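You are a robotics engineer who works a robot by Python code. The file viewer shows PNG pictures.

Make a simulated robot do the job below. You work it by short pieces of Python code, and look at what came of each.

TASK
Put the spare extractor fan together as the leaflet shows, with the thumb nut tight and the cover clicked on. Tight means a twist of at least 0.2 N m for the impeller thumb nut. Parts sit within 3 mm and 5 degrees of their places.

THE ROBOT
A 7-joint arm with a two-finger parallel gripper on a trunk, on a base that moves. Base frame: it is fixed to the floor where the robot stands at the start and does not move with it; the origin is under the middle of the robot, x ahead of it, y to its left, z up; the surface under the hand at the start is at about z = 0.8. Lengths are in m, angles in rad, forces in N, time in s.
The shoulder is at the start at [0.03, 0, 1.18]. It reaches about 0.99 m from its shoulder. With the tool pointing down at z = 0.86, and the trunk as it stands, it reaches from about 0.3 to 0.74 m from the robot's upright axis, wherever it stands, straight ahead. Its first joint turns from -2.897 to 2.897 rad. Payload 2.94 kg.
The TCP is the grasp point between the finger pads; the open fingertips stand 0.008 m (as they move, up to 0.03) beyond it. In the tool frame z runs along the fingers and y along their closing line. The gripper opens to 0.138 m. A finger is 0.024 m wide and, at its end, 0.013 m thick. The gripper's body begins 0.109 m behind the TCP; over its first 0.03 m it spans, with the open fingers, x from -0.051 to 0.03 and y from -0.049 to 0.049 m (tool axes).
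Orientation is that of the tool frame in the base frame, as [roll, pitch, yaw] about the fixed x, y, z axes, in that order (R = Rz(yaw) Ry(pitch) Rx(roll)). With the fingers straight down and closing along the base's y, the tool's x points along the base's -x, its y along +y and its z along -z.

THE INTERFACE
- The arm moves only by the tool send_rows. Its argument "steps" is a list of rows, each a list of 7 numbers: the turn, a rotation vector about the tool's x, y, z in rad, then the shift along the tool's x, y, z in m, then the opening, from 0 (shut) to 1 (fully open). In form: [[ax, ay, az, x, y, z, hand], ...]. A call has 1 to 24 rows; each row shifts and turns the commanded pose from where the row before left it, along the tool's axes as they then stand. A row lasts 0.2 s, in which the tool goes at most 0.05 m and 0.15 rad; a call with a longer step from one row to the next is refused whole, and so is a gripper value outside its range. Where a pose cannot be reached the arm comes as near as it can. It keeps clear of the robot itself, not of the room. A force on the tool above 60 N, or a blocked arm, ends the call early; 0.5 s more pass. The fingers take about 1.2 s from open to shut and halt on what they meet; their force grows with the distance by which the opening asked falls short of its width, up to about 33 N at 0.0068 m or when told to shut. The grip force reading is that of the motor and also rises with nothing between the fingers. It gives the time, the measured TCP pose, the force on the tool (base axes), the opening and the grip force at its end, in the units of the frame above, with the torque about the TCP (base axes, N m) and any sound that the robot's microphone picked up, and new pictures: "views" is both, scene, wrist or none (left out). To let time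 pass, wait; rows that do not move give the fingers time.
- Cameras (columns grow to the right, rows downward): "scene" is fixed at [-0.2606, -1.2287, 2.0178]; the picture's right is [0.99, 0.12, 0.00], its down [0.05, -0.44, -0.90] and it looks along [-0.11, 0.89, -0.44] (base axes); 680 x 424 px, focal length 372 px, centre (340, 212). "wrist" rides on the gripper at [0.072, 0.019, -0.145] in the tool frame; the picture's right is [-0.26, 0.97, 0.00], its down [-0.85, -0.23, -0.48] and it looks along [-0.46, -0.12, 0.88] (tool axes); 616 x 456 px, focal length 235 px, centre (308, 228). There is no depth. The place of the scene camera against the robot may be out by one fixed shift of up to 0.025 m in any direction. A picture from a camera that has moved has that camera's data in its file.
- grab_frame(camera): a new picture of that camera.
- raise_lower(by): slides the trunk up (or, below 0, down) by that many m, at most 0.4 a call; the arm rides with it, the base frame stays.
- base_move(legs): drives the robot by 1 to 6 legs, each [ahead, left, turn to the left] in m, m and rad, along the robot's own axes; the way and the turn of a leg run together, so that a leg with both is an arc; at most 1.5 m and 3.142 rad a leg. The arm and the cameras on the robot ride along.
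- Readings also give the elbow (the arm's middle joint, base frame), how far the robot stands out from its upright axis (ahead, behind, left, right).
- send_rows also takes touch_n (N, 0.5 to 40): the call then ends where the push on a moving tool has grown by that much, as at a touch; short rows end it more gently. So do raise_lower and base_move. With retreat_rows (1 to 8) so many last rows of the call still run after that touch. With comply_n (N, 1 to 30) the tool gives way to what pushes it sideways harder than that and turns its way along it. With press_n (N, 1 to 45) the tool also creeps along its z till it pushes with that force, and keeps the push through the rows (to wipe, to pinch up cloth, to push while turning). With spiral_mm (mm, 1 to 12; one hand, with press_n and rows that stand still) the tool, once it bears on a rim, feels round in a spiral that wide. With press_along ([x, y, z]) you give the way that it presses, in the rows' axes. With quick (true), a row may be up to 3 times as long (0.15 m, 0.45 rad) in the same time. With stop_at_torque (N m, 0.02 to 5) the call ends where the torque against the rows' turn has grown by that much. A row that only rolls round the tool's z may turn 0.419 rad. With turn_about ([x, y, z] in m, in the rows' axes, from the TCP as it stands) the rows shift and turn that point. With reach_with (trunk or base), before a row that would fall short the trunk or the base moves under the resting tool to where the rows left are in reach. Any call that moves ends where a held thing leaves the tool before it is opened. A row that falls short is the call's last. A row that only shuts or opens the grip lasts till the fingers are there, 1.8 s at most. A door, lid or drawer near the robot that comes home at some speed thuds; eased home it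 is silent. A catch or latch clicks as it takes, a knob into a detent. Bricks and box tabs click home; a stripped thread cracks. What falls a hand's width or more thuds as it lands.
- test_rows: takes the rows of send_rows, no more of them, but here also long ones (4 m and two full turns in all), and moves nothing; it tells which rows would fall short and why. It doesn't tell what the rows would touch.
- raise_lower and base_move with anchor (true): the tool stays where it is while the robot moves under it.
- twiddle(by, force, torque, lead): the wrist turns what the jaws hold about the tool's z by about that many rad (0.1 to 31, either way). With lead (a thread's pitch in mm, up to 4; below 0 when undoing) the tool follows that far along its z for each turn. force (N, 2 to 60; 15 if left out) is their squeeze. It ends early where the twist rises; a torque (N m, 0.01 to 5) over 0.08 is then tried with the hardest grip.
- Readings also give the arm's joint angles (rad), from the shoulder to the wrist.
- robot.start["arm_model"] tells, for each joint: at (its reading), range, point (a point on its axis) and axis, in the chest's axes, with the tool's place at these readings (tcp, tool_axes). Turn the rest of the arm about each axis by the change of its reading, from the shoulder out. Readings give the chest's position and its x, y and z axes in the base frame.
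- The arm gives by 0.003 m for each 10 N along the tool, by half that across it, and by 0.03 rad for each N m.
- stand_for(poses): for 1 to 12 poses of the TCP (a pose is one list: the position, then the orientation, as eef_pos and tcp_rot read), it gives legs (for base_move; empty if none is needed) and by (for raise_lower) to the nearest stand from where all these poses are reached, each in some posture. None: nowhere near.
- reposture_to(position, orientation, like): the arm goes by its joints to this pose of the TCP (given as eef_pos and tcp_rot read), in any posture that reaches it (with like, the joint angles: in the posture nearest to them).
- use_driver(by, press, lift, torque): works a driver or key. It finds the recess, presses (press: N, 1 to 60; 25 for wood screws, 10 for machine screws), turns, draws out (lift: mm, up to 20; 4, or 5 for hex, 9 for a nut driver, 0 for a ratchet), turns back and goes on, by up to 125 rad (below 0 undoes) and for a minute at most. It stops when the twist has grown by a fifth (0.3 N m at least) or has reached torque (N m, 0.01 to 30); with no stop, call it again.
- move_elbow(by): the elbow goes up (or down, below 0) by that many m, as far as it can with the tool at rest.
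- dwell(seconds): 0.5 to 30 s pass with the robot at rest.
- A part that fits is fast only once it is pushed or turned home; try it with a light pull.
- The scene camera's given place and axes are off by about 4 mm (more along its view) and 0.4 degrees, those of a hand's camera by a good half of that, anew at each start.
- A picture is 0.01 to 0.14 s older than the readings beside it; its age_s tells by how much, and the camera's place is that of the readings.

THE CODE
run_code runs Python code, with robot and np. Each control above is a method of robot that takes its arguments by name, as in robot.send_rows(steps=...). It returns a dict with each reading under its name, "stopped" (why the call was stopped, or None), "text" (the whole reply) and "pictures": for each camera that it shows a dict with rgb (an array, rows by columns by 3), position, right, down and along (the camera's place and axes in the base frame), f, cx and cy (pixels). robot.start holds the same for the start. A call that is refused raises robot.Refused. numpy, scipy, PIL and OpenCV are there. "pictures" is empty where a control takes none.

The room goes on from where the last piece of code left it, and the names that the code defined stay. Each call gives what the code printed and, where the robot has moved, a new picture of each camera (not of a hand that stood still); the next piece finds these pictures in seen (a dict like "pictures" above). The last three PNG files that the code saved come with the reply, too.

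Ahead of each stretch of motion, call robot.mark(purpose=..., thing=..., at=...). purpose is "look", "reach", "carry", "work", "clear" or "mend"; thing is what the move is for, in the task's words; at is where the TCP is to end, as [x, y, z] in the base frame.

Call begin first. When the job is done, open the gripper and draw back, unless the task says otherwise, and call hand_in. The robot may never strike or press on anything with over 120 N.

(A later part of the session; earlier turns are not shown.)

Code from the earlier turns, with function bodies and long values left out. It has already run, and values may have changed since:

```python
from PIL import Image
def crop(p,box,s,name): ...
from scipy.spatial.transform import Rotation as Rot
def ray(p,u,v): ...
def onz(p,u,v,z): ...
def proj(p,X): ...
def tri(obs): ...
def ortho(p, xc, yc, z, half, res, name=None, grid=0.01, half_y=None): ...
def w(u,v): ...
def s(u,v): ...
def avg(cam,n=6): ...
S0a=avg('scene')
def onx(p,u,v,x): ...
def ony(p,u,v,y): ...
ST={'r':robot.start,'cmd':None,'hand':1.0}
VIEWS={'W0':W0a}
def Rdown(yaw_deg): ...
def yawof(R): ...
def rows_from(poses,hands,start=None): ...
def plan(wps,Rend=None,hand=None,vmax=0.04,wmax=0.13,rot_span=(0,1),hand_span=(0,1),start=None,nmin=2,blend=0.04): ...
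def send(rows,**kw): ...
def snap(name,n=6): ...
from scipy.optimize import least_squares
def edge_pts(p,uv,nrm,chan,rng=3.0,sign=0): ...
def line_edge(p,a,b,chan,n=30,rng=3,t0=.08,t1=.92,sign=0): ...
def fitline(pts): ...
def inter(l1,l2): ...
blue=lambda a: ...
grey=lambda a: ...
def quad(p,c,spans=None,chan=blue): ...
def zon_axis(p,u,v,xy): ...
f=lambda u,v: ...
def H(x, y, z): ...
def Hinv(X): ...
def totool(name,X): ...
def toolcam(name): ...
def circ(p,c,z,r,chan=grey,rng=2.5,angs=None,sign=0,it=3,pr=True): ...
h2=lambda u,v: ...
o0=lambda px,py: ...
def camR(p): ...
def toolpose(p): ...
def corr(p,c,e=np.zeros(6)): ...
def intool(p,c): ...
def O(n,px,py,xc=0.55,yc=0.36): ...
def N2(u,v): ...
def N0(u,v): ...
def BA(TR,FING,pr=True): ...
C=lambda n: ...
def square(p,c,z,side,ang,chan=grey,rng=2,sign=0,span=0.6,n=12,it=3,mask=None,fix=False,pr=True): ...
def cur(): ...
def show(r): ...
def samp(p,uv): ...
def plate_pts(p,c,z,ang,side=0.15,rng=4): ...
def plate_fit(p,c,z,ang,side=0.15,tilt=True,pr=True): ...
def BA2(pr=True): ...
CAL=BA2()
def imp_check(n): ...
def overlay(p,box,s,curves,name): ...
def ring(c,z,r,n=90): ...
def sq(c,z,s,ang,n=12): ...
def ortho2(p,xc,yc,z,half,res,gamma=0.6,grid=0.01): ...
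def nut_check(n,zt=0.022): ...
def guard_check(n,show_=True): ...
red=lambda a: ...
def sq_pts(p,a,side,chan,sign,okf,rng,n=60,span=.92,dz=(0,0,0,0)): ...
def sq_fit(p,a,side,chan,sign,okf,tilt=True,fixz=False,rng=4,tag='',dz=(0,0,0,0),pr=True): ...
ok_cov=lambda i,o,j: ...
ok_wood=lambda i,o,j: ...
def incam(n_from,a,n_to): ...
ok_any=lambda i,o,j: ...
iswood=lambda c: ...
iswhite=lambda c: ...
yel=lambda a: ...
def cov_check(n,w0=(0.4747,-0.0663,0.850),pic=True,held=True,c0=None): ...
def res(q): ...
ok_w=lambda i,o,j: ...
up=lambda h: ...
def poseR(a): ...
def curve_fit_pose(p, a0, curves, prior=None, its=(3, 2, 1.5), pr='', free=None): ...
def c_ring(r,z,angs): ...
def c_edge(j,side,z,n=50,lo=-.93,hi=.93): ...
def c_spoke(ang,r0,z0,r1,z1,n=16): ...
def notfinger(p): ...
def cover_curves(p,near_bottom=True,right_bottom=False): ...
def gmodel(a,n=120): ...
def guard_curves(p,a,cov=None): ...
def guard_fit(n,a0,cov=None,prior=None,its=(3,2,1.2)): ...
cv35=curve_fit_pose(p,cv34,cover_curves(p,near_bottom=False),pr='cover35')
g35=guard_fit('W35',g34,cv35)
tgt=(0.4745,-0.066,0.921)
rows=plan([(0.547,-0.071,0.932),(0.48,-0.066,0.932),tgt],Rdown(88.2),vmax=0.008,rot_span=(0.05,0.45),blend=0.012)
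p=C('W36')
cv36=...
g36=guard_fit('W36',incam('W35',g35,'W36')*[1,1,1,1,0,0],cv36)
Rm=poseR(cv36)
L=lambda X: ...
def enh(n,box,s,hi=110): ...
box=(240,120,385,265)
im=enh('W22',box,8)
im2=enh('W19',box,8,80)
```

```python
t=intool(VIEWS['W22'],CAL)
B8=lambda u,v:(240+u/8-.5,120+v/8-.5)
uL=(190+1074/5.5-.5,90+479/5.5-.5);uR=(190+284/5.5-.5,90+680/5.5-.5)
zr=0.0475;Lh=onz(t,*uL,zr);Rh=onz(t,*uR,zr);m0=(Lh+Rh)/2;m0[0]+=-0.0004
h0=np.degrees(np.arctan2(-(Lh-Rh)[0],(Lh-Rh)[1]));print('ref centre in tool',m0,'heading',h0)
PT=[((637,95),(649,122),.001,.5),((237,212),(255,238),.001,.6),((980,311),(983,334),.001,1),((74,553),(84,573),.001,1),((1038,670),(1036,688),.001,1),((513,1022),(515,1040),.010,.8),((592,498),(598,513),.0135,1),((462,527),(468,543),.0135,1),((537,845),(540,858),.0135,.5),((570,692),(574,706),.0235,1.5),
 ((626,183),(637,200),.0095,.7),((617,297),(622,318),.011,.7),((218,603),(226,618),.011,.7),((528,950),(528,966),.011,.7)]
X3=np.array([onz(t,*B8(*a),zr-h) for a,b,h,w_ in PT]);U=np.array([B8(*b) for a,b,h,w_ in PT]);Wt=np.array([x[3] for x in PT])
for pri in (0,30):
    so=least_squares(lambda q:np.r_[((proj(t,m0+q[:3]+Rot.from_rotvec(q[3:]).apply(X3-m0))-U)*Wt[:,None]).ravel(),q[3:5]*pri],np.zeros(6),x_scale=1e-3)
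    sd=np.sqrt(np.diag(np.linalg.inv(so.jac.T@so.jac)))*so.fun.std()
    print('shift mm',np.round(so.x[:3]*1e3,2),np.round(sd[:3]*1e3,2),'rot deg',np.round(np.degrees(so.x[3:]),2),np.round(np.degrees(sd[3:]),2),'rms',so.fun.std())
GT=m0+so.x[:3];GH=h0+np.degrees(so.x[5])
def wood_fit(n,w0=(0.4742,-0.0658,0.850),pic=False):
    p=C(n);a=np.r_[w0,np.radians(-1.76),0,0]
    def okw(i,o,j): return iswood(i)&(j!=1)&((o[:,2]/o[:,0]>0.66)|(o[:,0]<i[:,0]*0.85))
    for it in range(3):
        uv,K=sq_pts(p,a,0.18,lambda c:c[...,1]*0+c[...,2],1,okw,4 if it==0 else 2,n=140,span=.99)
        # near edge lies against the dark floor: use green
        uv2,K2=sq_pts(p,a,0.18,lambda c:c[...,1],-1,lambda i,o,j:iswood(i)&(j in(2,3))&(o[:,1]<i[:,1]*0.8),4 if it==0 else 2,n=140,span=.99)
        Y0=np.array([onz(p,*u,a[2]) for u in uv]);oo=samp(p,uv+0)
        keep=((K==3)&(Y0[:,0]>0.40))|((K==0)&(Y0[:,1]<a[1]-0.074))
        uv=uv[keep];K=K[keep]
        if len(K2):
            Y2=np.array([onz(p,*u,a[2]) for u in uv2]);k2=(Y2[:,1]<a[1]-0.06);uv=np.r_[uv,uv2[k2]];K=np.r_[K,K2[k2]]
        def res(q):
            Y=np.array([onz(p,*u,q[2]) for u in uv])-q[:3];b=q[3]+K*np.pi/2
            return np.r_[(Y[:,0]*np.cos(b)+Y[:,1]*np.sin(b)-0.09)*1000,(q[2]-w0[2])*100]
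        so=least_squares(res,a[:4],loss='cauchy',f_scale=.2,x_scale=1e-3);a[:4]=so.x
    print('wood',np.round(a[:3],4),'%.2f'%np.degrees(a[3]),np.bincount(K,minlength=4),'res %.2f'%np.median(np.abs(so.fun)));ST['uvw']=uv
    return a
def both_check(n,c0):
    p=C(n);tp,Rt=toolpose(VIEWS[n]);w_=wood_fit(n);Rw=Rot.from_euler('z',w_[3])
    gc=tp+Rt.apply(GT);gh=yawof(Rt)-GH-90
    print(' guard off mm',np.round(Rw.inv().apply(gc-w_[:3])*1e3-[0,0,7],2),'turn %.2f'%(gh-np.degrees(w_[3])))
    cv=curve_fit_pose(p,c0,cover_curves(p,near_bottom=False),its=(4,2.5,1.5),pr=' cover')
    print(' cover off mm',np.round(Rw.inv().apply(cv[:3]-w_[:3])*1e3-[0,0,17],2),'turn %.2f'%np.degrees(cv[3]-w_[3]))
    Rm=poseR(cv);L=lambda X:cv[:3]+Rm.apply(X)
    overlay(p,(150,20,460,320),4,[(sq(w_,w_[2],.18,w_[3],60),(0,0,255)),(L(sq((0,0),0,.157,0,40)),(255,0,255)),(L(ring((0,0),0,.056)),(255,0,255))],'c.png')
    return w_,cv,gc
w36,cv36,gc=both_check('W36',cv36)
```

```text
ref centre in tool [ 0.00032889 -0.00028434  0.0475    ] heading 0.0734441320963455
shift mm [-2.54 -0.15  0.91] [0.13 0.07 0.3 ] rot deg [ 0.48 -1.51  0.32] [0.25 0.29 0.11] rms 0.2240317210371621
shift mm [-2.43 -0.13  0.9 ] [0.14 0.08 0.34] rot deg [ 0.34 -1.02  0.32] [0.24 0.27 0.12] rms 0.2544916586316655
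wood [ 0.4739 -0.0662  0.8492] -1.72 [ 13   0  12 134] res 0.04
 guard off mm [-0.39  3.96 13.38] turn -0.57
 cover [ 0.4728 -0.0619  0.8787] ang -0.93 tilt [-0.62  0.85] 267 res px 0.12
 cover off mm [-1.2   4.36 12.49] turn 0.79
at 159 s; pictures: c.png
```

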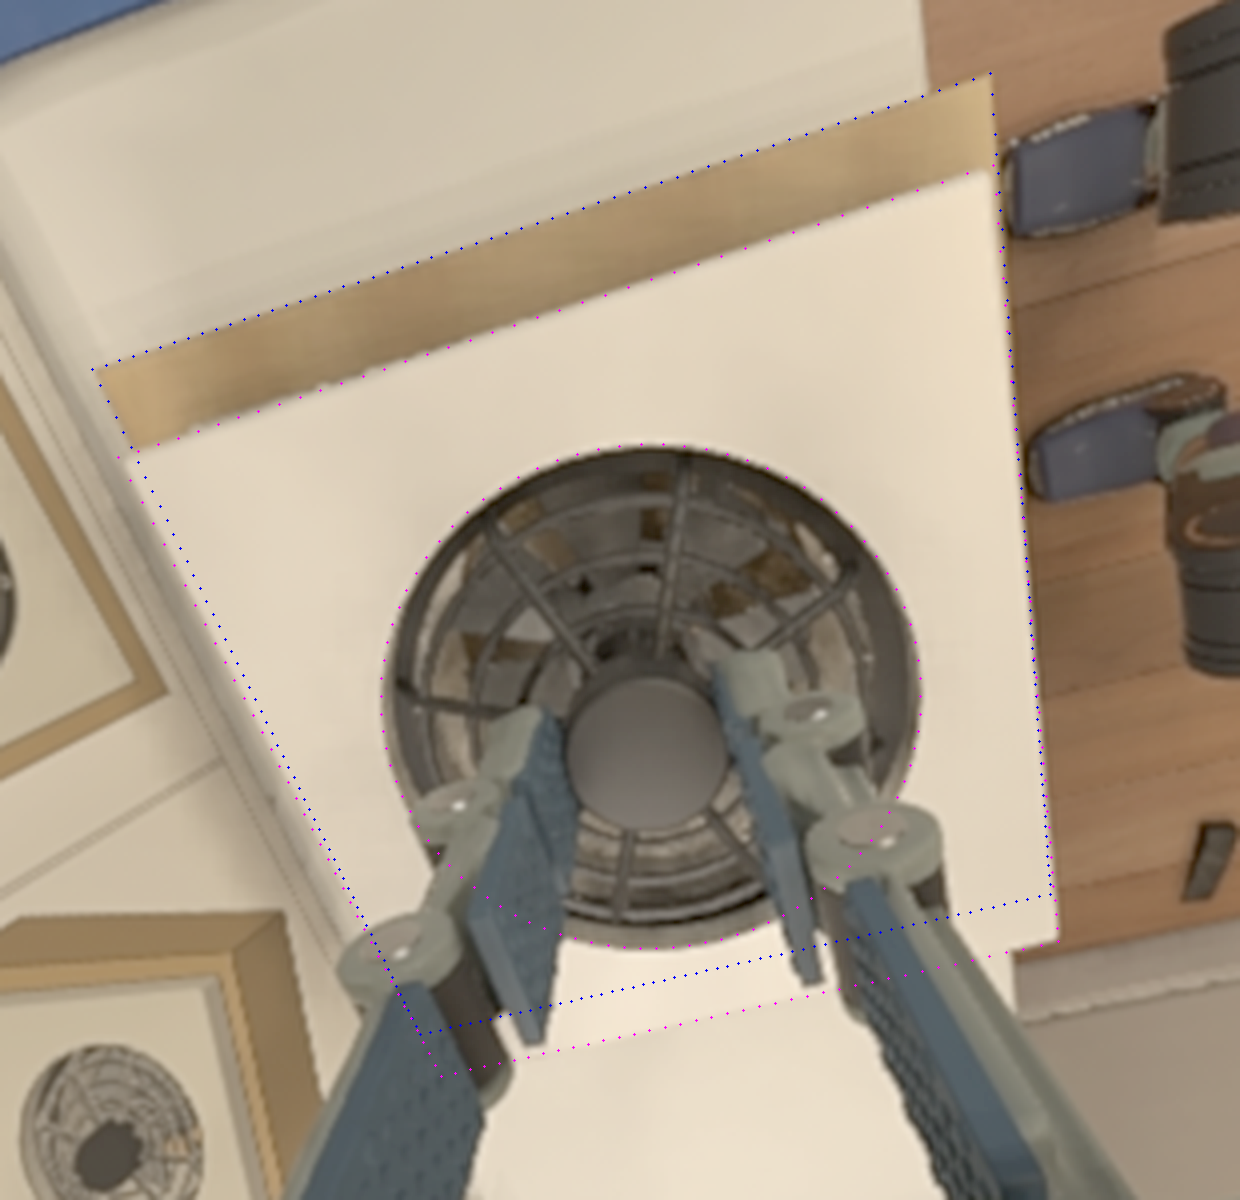

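```python
p,R=cur()
Rn=Rot.from_rotvec(np.radians([0,-0.2,0.45]))*R
rows=plan([p+[0.0002,-0.0036,-0.0035]],Rn,vmax=0.003)
send(rows)
snap('W37',10);w37,cv37,gc=both_check('W37',incam('W36',cv36,'W37'))
```

```text
t 159.9 pos [ 0.4748 -0.0686  0.9152] (read [0.4755, -0.068, 0.9163] ) yaw 88.43 zax [ 4.2e-03  8.0e-04 -1.0e+00] F [0.1, 0.4, -1.0] M [-0.02, 0.0, -0.04] w 0.0329 gf 32.3 stop None
    joint angles: [0.344, 0.602, 0.232, 1.972, -0.23, 0.588, -1.504] | joints allow a turn about the tool's z of: [5.585, -2.269]
wood [ 0.4737 -0.0663  0.8496] -1.82 [ 10   0  21 133] res 0.04
 guard off mm [ 1.76 -0.17 10.26] turn -0.15
 cover [ 0.4746 -0.0661  0.8757] ang -0.55 tilt [-0.32 -0.05] 268 res px 0.14
 cover off mm [0.88 0.21 9.07] turn 1.27
at 160 s; pictures: scene, wrist, c.png
```

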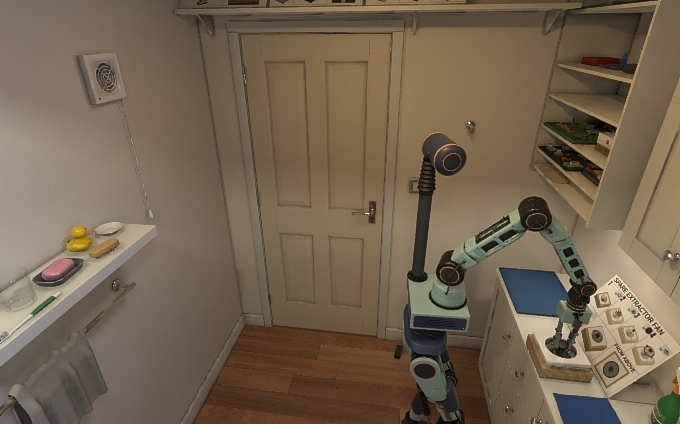

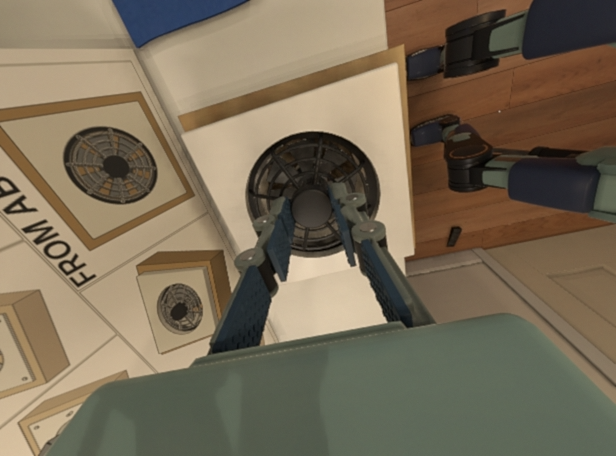

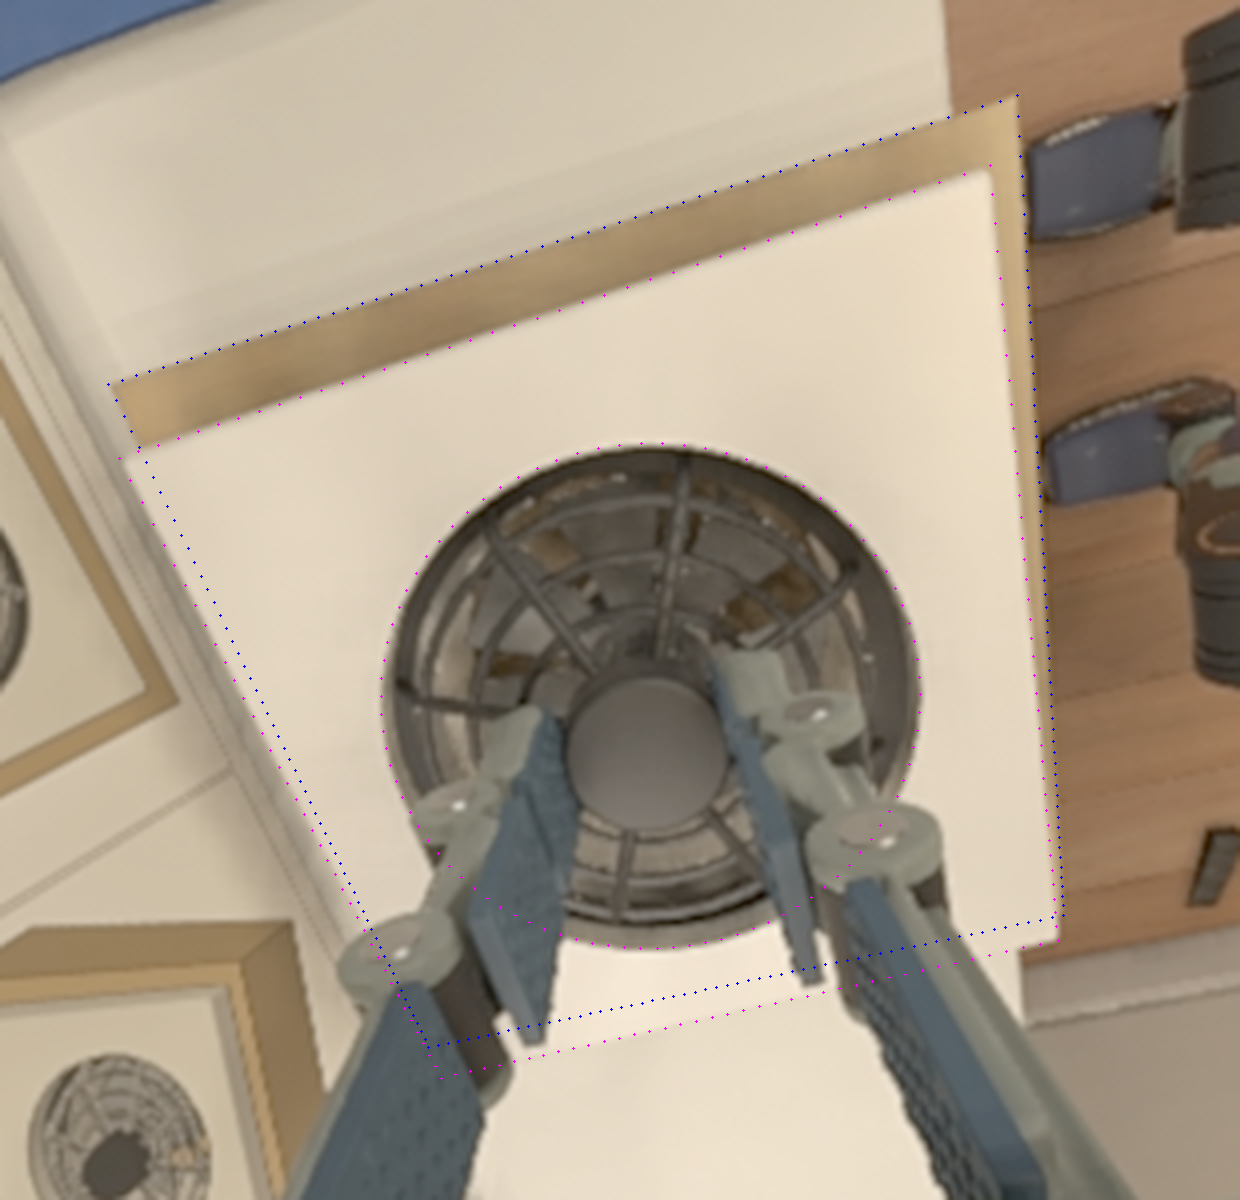

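```python
p,R=cur()
d=R.inv().apply([-0.0015,0.0001,-0.0008]);d3=R.inv().apply([0,0,-0.0015])
send([[0,0,0,*d,.15]]+[[0,0,0,*d3,.15]]*8,touch_n=3)
snap('W38',10);w38,cv38,gc=both_check('W38',incam('W37',cv37,'W38'))
```

```text
t 162.3 pos [ 0.4739 -0.0675  0.9054] (read [0.4735, -0.0657, 0.9056] ) yaw 88.57 zax [ 0.003   0.0018 -1.    ] F [-0.1, 0.1, -0.5] M [-0.01, 0.07, 0.01] w 0.0329 gf 32.6 stop stopped in row 9: the force on the tool changed by as much as was asked; the commanded pose now lies on the row's line, as far along as the tool got
    joint angles: [0.337, 0.621, 0.225, 1.974, -0.239, 0.567, -1.497] | joints allow a turn about the tool's z of: [5.585, -2.269] | stopped in row 9: the force on the tool changed by as much as was asked; the commanded pose now lies on the row's line, as far along as the tool got
wood [ 0.4744 -0.0654  0.8492] -1.72 [ 14   0  21 135] res 0.04
 guard off mm [0.09 0.04 0.8 ] turn -0.10
 cover [ 0.4744 -0.0656  0.8662] ang -1.57 tilt [-0.29  0.31] 266 res px 0.11
 cover off mm [-0.02 -0.19 -0.01] turn 0.15
at 162 s; pictures: scene, wrist, c.png
```

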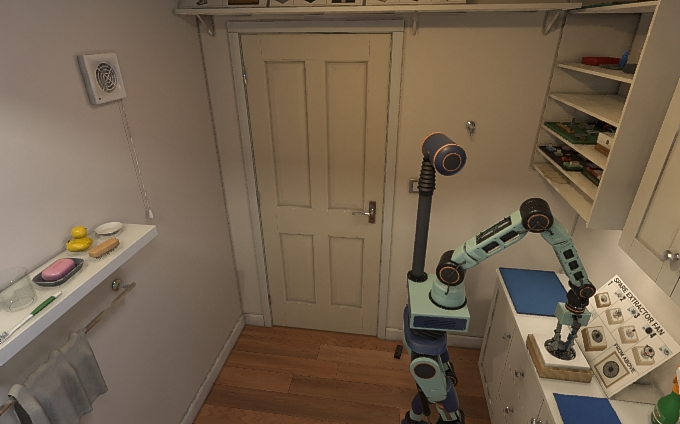

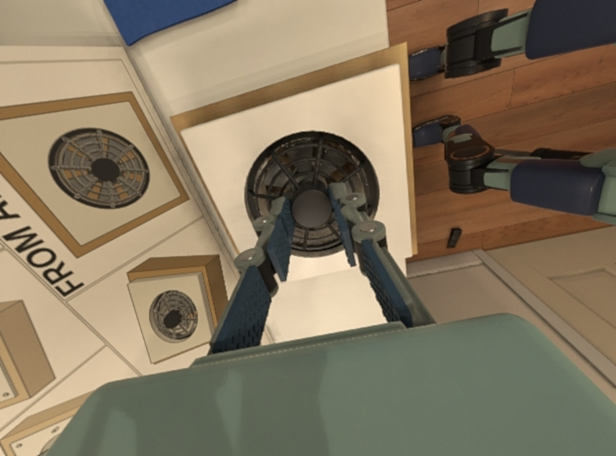

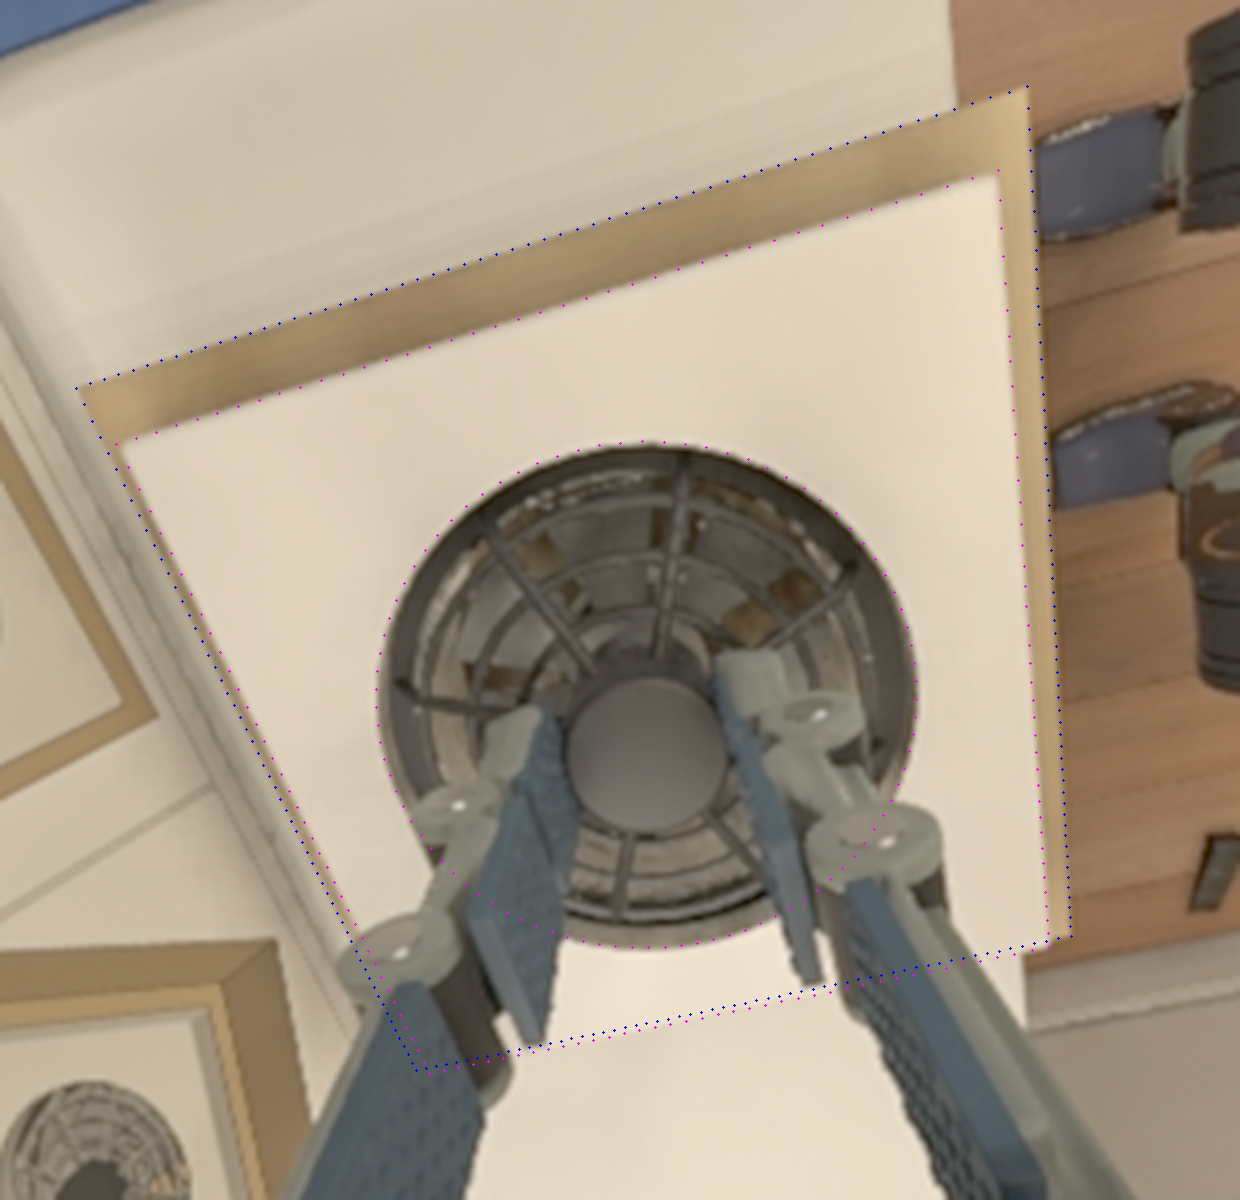

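```python
send([[0,0,0,0,0,0,.15]]*3,press_n=5)
snap('W39',10);w39,cv39,gc=both_check('W39',cv38)
robot.mark(purpose='reach',thing='cover',at=[0.4744,-0.0655,0.88])
send([[0,0,0,0,0,-0.0015,.24],[0,0,0,0,0,0,.29],[0,0,0,0,0,-0.004,.40],[0,0,0,0.001,0,0,.57],[0,0,0,0.001,0,0,.73],[0,0,0,0,0,0.002,.875],[0,0,0,0,0,0.006,.875],[0,0,0,0,0,0.006,.875],[0,0,0,0,0,0.003,.875]])
snap('W40',10);p=C('W40');w40=wood_fit('W40');cv40=curve_fit_pose(p,cv39,cover_curves(p,near_bottom=False),pr='cover')
tp,Rt=toolpose(VIEWS['W40']);print('cover off',np.round((cv40-w40)[:3]*1e3-[0,0,17],2),'in tool',np.round(Rt.inv().apply(cv40[:3]-tp),4))
crop(p,(140,20,480,330),3.8,'c.png')
```

```text
t 163.1 pos [ 0.4724 -0.0673  0.9065] (read [0.4737, -0.0657, 0.9053] ) yaw 88.67 zax [-0.0032  0.0021 -1.    ] F [0.7, -0.5, 4.7] M [-0.02, 0.28, 0.04] w 0.0329 gf 32.9 stop None
    mean force: [0.81, 0.13, 2.61] | joint angles: [0.335, 0.627, 0.225, 1.967, -0.239, 0.576, -1.497] | joints allow a turn about the tool's z of: [5.585, -2.269]
wood [ 0.4726 -0.0651  0.8506] -1.61 [ 14   0  21 134] res 0.03
 guard off mm [0.1  0.03 0.52] turn -0.10
 cover [ 0.4727 -0.0653  0.8673] ang -1.47 tilt [-0.23  0.71] 267 res px 0.11
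 cover off mm [ 0.09 -0.21 -0.27] turn 0.15
t 165.4 pos [ 0.4731 -0.0707  0.8929] (read [0.4731, -0.0698, 0.8928] ) yaw 88.61 zax [ 6.2e-03  1.0e-04 -1.0e+00] F [-0.9, 0.1, -0.7] M [-0.03, 0.0, 0.01] w 0.1205 gf 0.0 stop None
    joint angles: [0.337, 0.651, 0.216, 1.977, -0.25, 0.532, -1.494] | joints allow a turn about the tool's z of: [5.585, -2.269]
wood [ 0.4742 -0.0661  0.8506] -1.70 [ 14   0  21 135] res 0.03
cover [ 0.4742 -0.0662  0.8672] ang -1.58 tilt [-0.18  0.74] 285 res px 0.15
cover off [ 0.04 -0.16 -0.45] in tool [-0.0045 -0.0008  0.0257]
at 165 s; pictures: scene, wrist, c.png
```

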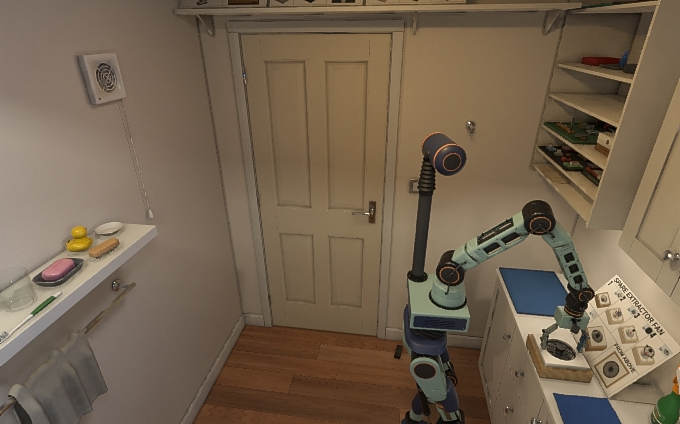

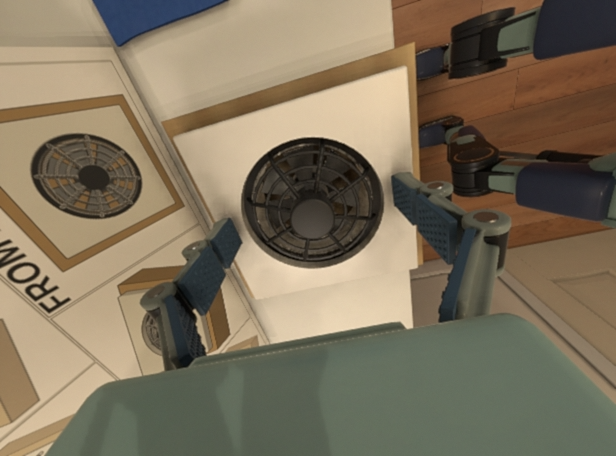

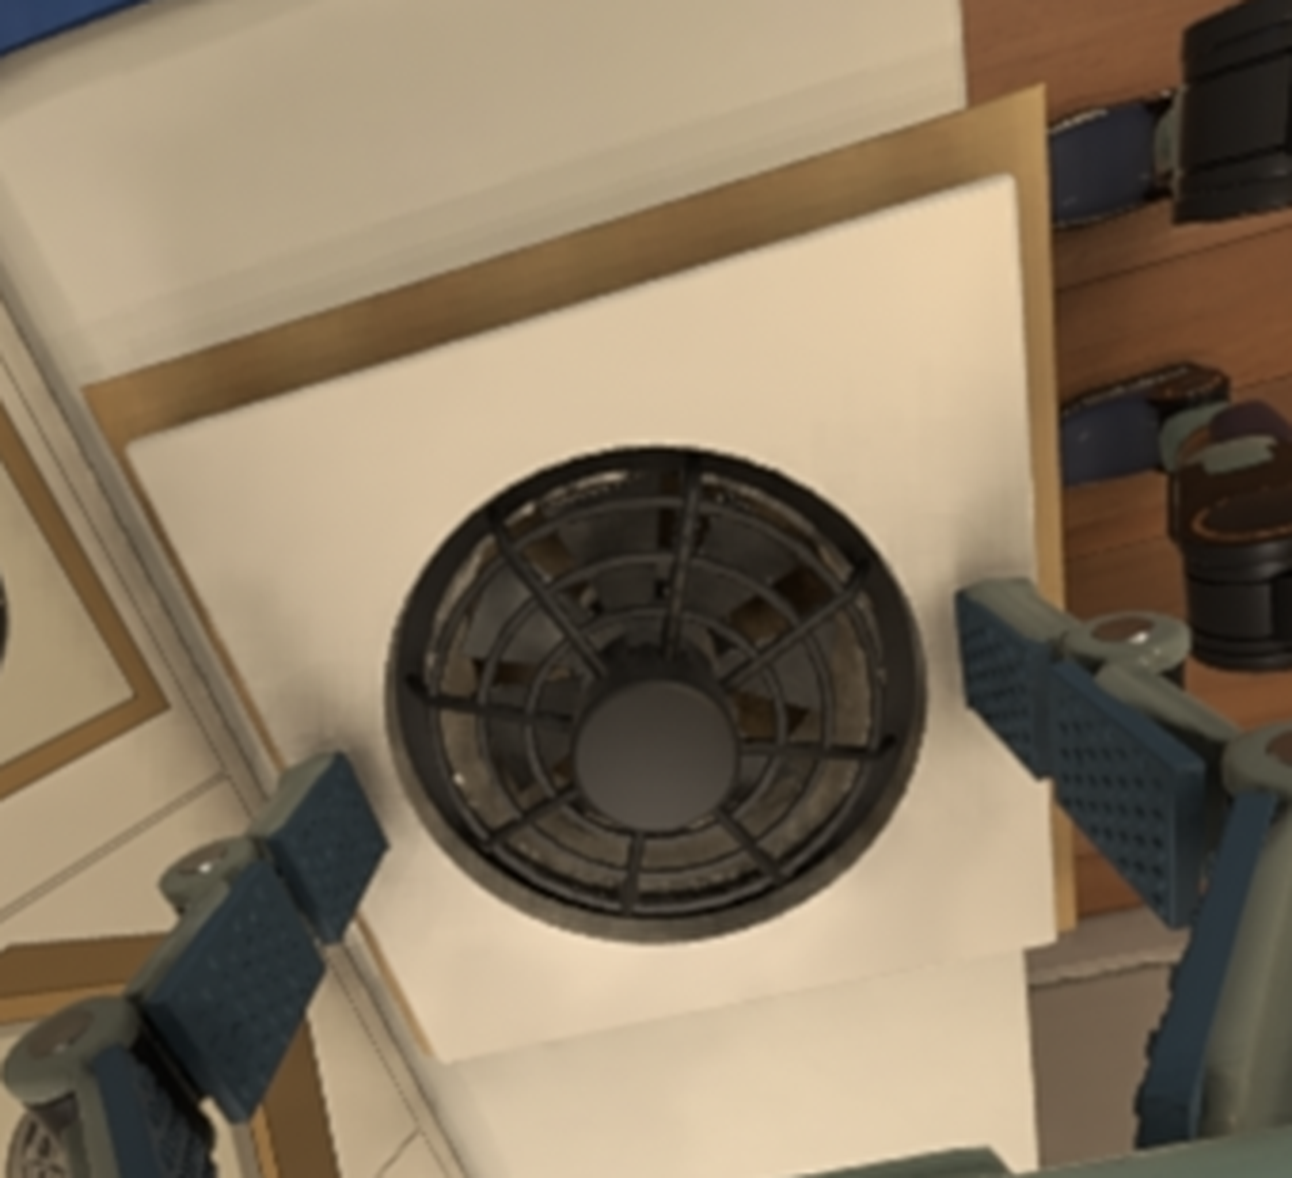

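```python
robot.mark(purpose='work',thing='cover',at=[0.4742,-0.0662,0.879])
send([[0,0,0,-0.0025,-0.0004,0.003,.875],[0,0,0,-0.0017,-0.0002,0.004,.875],[0,0,0,0,0,0.003,.875]])
r=send([[0,0,0,0,0,0,.875]]*10,press_n=25);print(r['text'])
snap('W41',10);p=C('W41');w41=wood_fit('W41');cv41=curve_fit_pose(p,cv40,cover_curves(p,near_bottom=False),pr='cover')
tp,Rt=toolpose(VIEWS['W41']);print('cover off',np.round((cv41-w41)[:3]*1e3-[0,0,17],2),'in tool',np.round(Rt.inv().apply(cv41[:3]-tp),4))
crop(p,(140,20,480,330),3.8,'c.png')
```

```text
t 166.3 pos [ 0.4752 -0.0667  0.8864] (read [0.476, -0.0653, 0.8842] ) yaw 88.62 zax [-0.0012  0.     -1.    ] F [-0.9, -0.1, 9.7] M [0.02, 0.2, 0.05] w 0.1223 gf 4.5 stop None
    joint angles: [0.318, 0.672, 0.208, 1.962, -0.257, 0.534, -1.478] | joints allow a turn about the tool's z of: [5.585, -2.269] | heard: snap
t 168.5 pos [ 0.4755 -0.0652  0.8845] (read [0.4762, -0.0649, 0.8844] ) yaw 88.59 zax [ 2.0e-04 -3.6e-03 -1.0e+00] F [-3.0, -0.3, 24.3] M [-0.01, 0.43, 0.06] w 0.1233 gf 14.4 stop None
    mean force: [-2.75, -0.89, 22.49] | joint angles: [0.314, 0.677, 0.204, 1.96, -0.258, 0.532, -1.473] | joints allow a turn about the tool's z of: [5.585, -2.269]
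clock: 168.5
eef_pos: [0.4762, -0.0649, 0.8844]
tcp_rot: [3.141, -0.001, -1.594]
wrist_force: [-3.0, -0.3, 24.3]
mean force: [-2.75, -0.89, 22.49]
moment: [-0.01, 0.43, 0.06]
gripper_width: 0.1233
grip_force: 14.4
joint angles: [0.314, 0.677, 0.204, 1.96, -0.258, 0.532, -1.473]
elbow: [0.2726, -0.0707, 1.4405]
joints allow a turn about the tool's z of: [5.585, -2.269]
trunk travel left (down, up): [-0.401, 0.052]
robot x, y, heading: [-0.0029, -0.0015, -0.001]
stands out: [0.561, 0.283, 0.283, 0.283]
chest position: [-0.0022, -0.0003, 1.1805]
chest axes: [[1.0, 0.0, 0.0022], [0.0, 1.0, -0.0002], [-0.0022, 0.0002, 1.0]]
wood [ 0.4753 -0.0644  0.8495] -1.70 [ 10   0  21 137] res 0.03
cover [ 0.4757 -0.0645  0.8664] ang -1.57 tilt [0.03 0.62] 281 res px 0.16
cover off [ 0.46 -0.04 -0.12] in tool [-0.0008 -0.0002  0.0182]
at 169 s; pictures: scene, wrist, c.png
```

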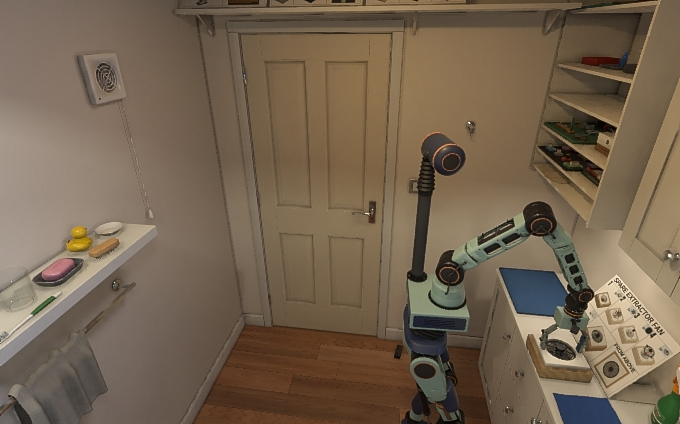

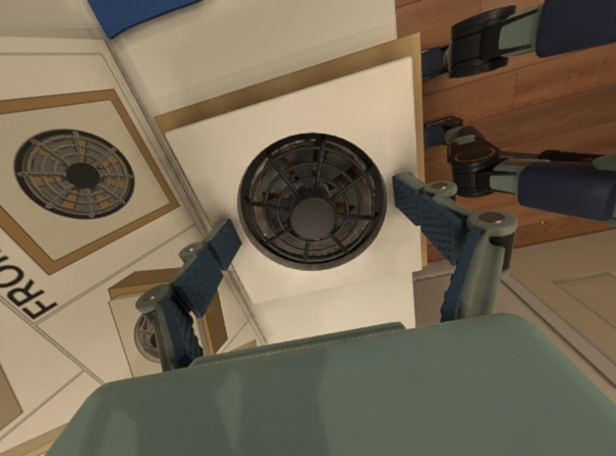

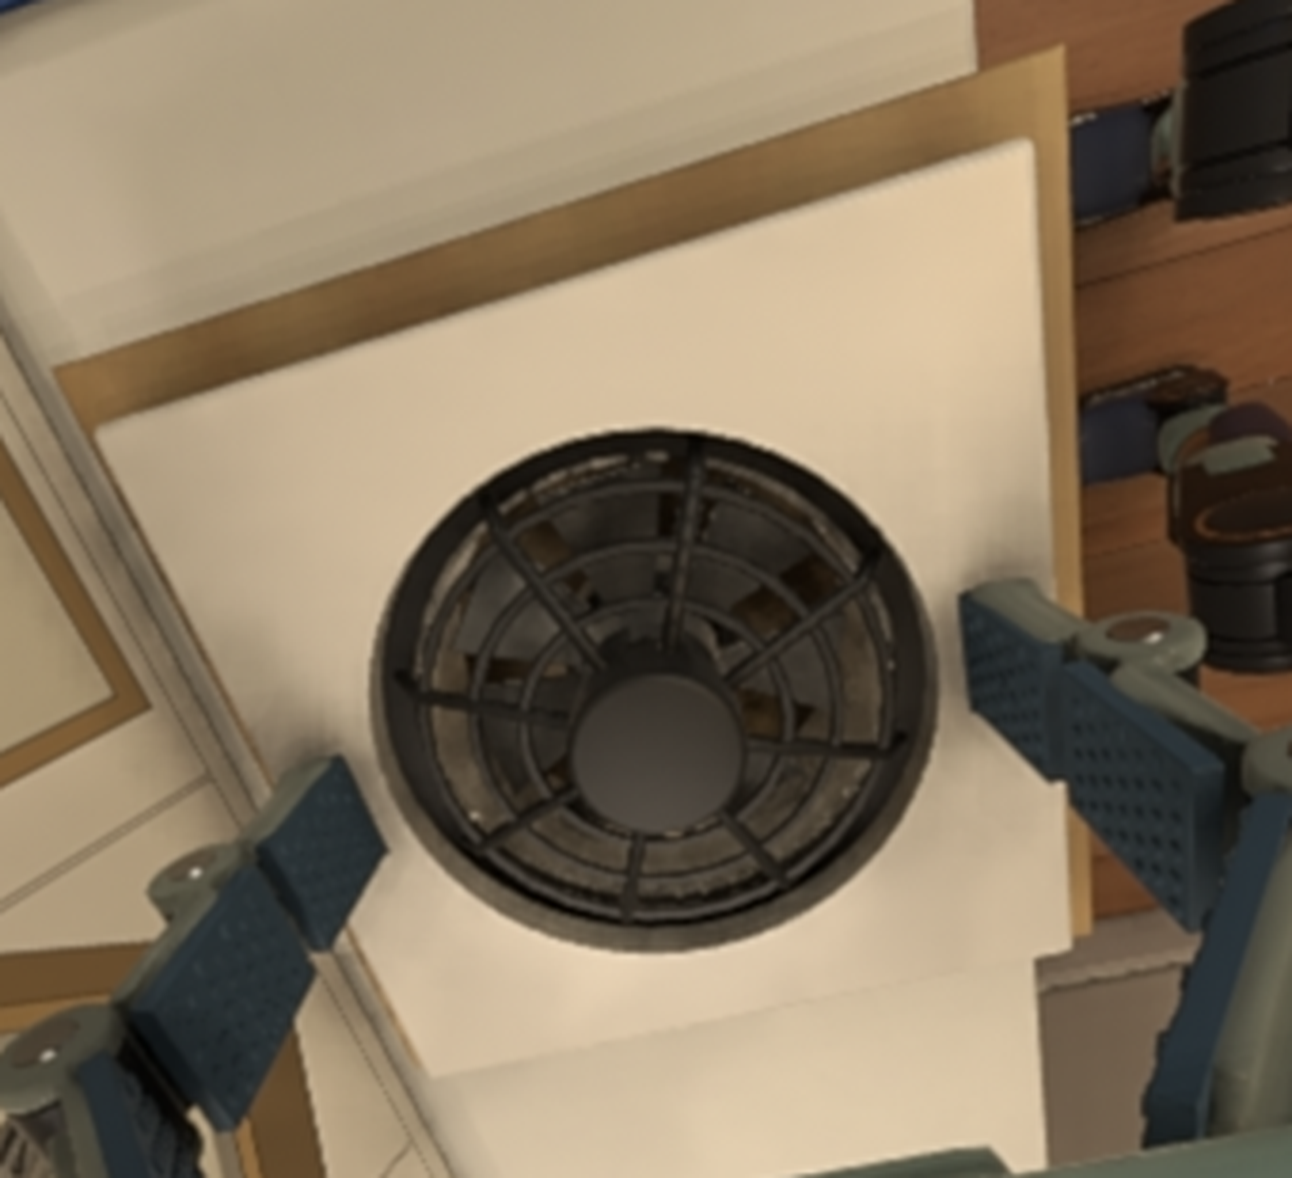

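```python
robot.mark(purpose='clear',thing='cover',at=[0.42,-0.06,0.99])
p,R=cur()
rows=plan([p+[0,0,0.055],(0.42,-0.06,0.995)],R,hand=1.0,hand_span=(0.35,0.9),vmax=0.025,blend=0.025)
print(len(rows),robot.test_rows(steps=rows)['text']);r=send(rows)
snap('W42',10);p=C('W42');w42=wood_fit('W42');cv42=curve_fit_pose(p,cv41,cover_curves(p,near_bottom=True),pr='cover')
print('cover off',np.round((cv42-w42)[:3]*1e3-[0,0,17],2),np.degrees(cv42[3]-w42[3]))
g42=guard_fit('W42',np.r_[w42[:3]+[0,0,.004],w42[3],0,0],cv42,prior=np.array([0,0,0,0,300,300]));print('guard off',np.round((g42-w42)[:3]*1e3-[0,0,4],2))
crop(p,(150,70,370,260),6,'a.png')
S3=avg('scene');A=crop(S0a,(470,230,680,424),3.6,'b.png');B=crop(S3,(470,230,680,424),3.6,'b.png');Image.fromarray(np.hstack([A,B])).save('b.png')
crop(S3,(515,320,610,390),12,'c.png')
```

```text
8 every row is in reach
t 170.5 pos [ 0.4193 -0.0602  0.9845] (read [0.419, -0.0608, 0.9835] ) yaw 88.52 zax [ 0.0055 -0.0079 -1.    ] F [0.3, 0.5, -0.8] M [-0.02, 0.03, -0.02] w 0.1381 gf 0.0 stop None
    joint angles: [0.41, 0.346, 0.295, 2.142, -0.168, 0.67, -1.546] | joints allow a turn about the tool's z of: [5.76, -2.269]
wood [ 0.4727 -0.0647  0.8513] -1.73 [  9   0  21 125] res 0.05
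cover [ 0.474  -0.0648  0.8665] ang -1.65 tilt [-1.12  0.69] 307 res px 0.15
cover off [ 1.32 -0.14 -1.76] 0.08286167508685992
guard W42 [ 0.4735 -0.0661  0.8523] ang -0.72 tilt [ 0.04 -0.01] 270 res px 0.49
guard off [ 0.79 -1.43 -3.03]
at 171 s; pictures: scene, wrist, a.png, b.png, c.png
```

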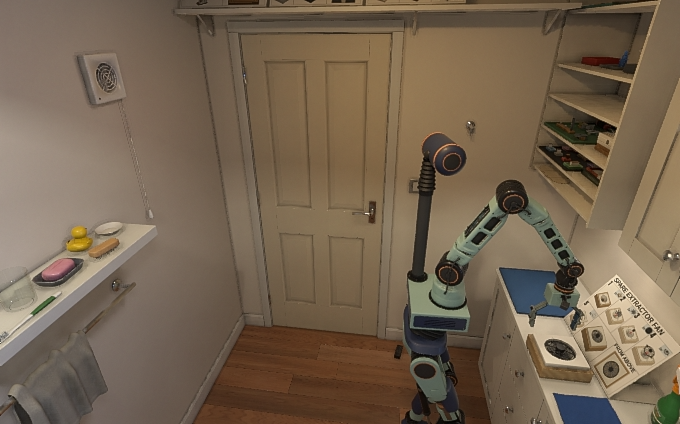

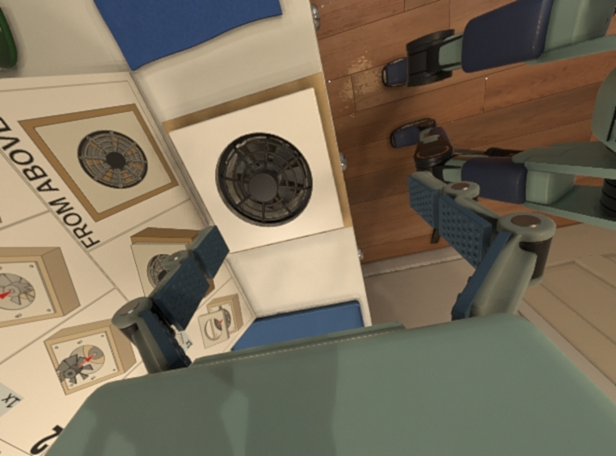

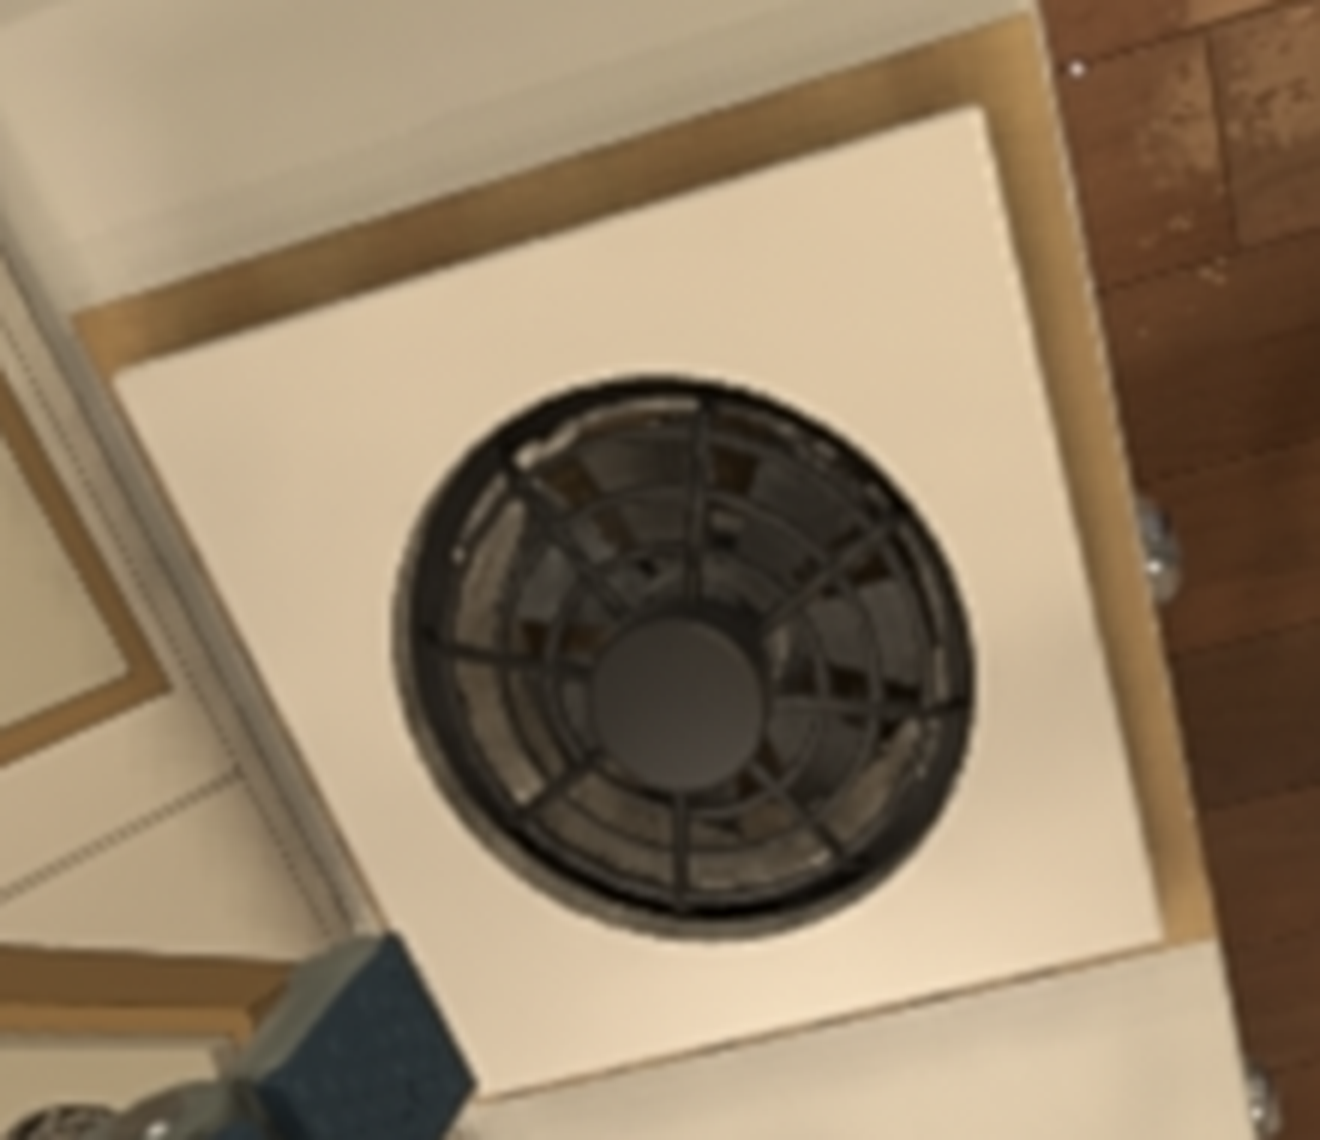

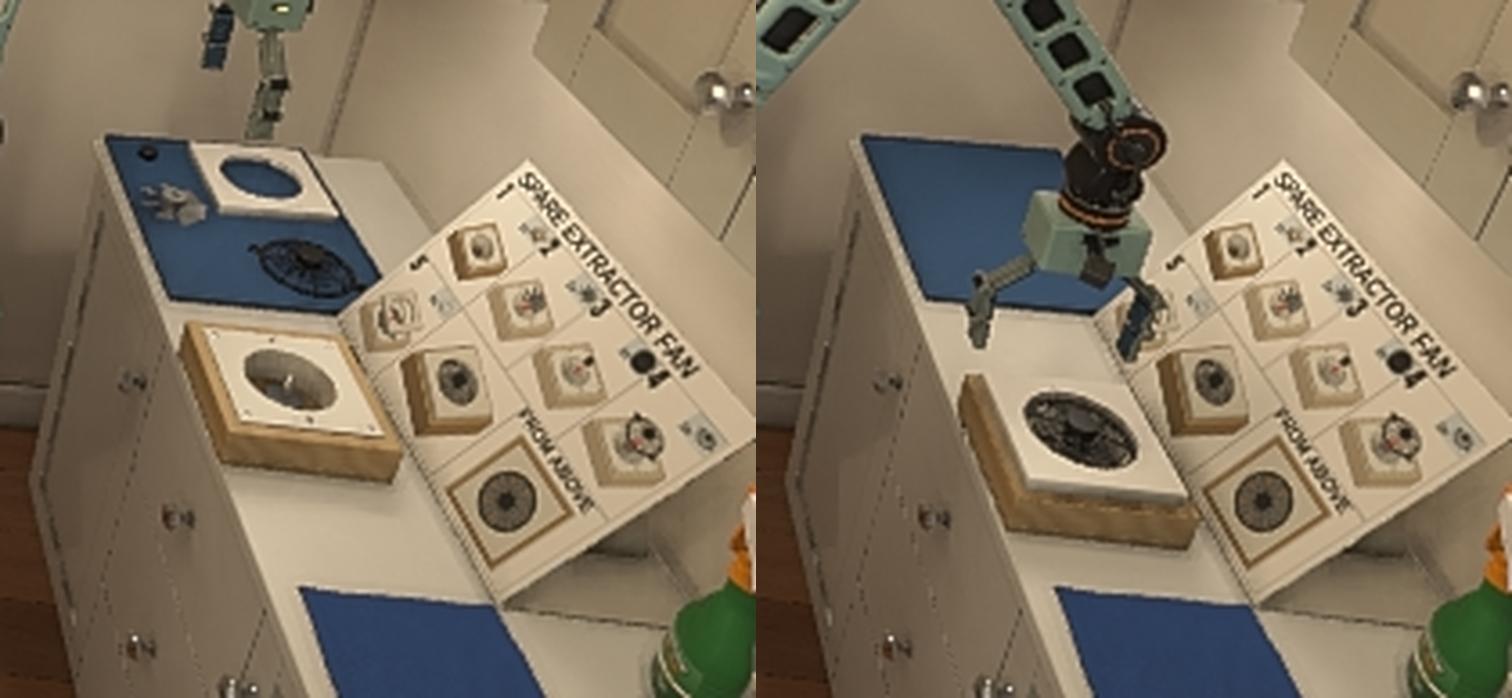

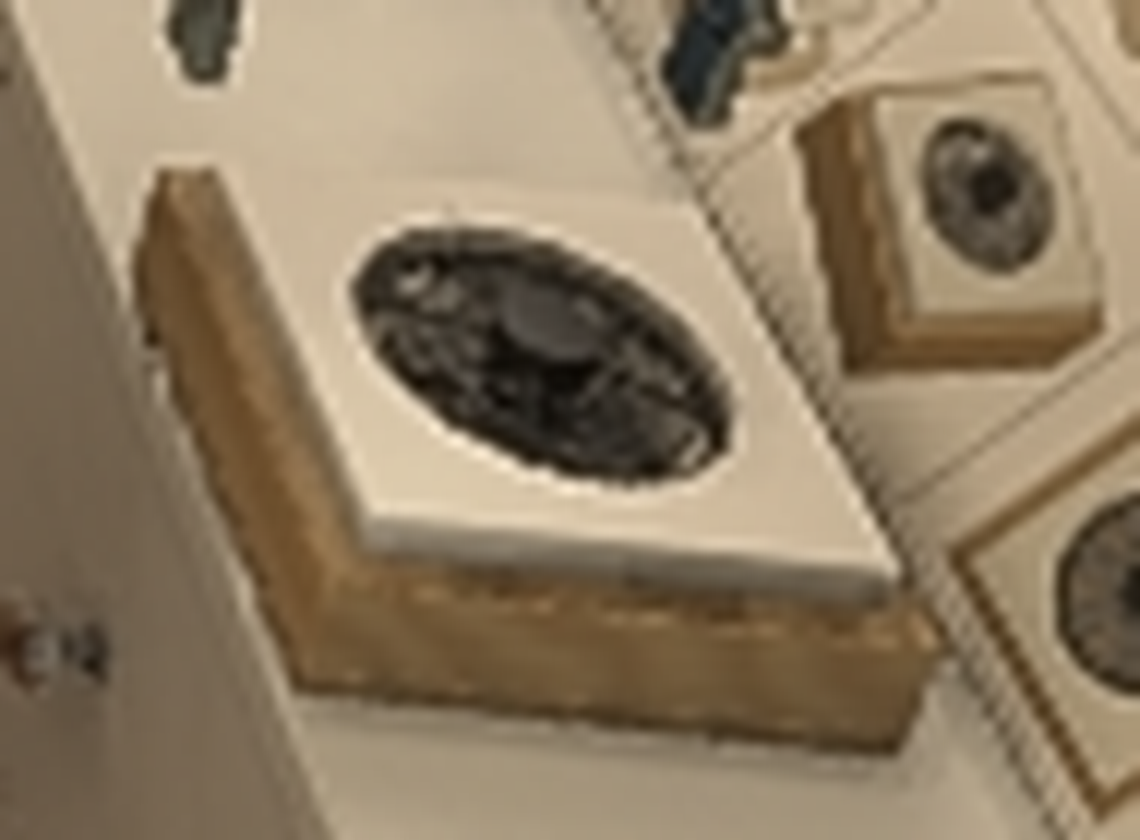

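Request:
hand_in()

```text
Handed in.
```

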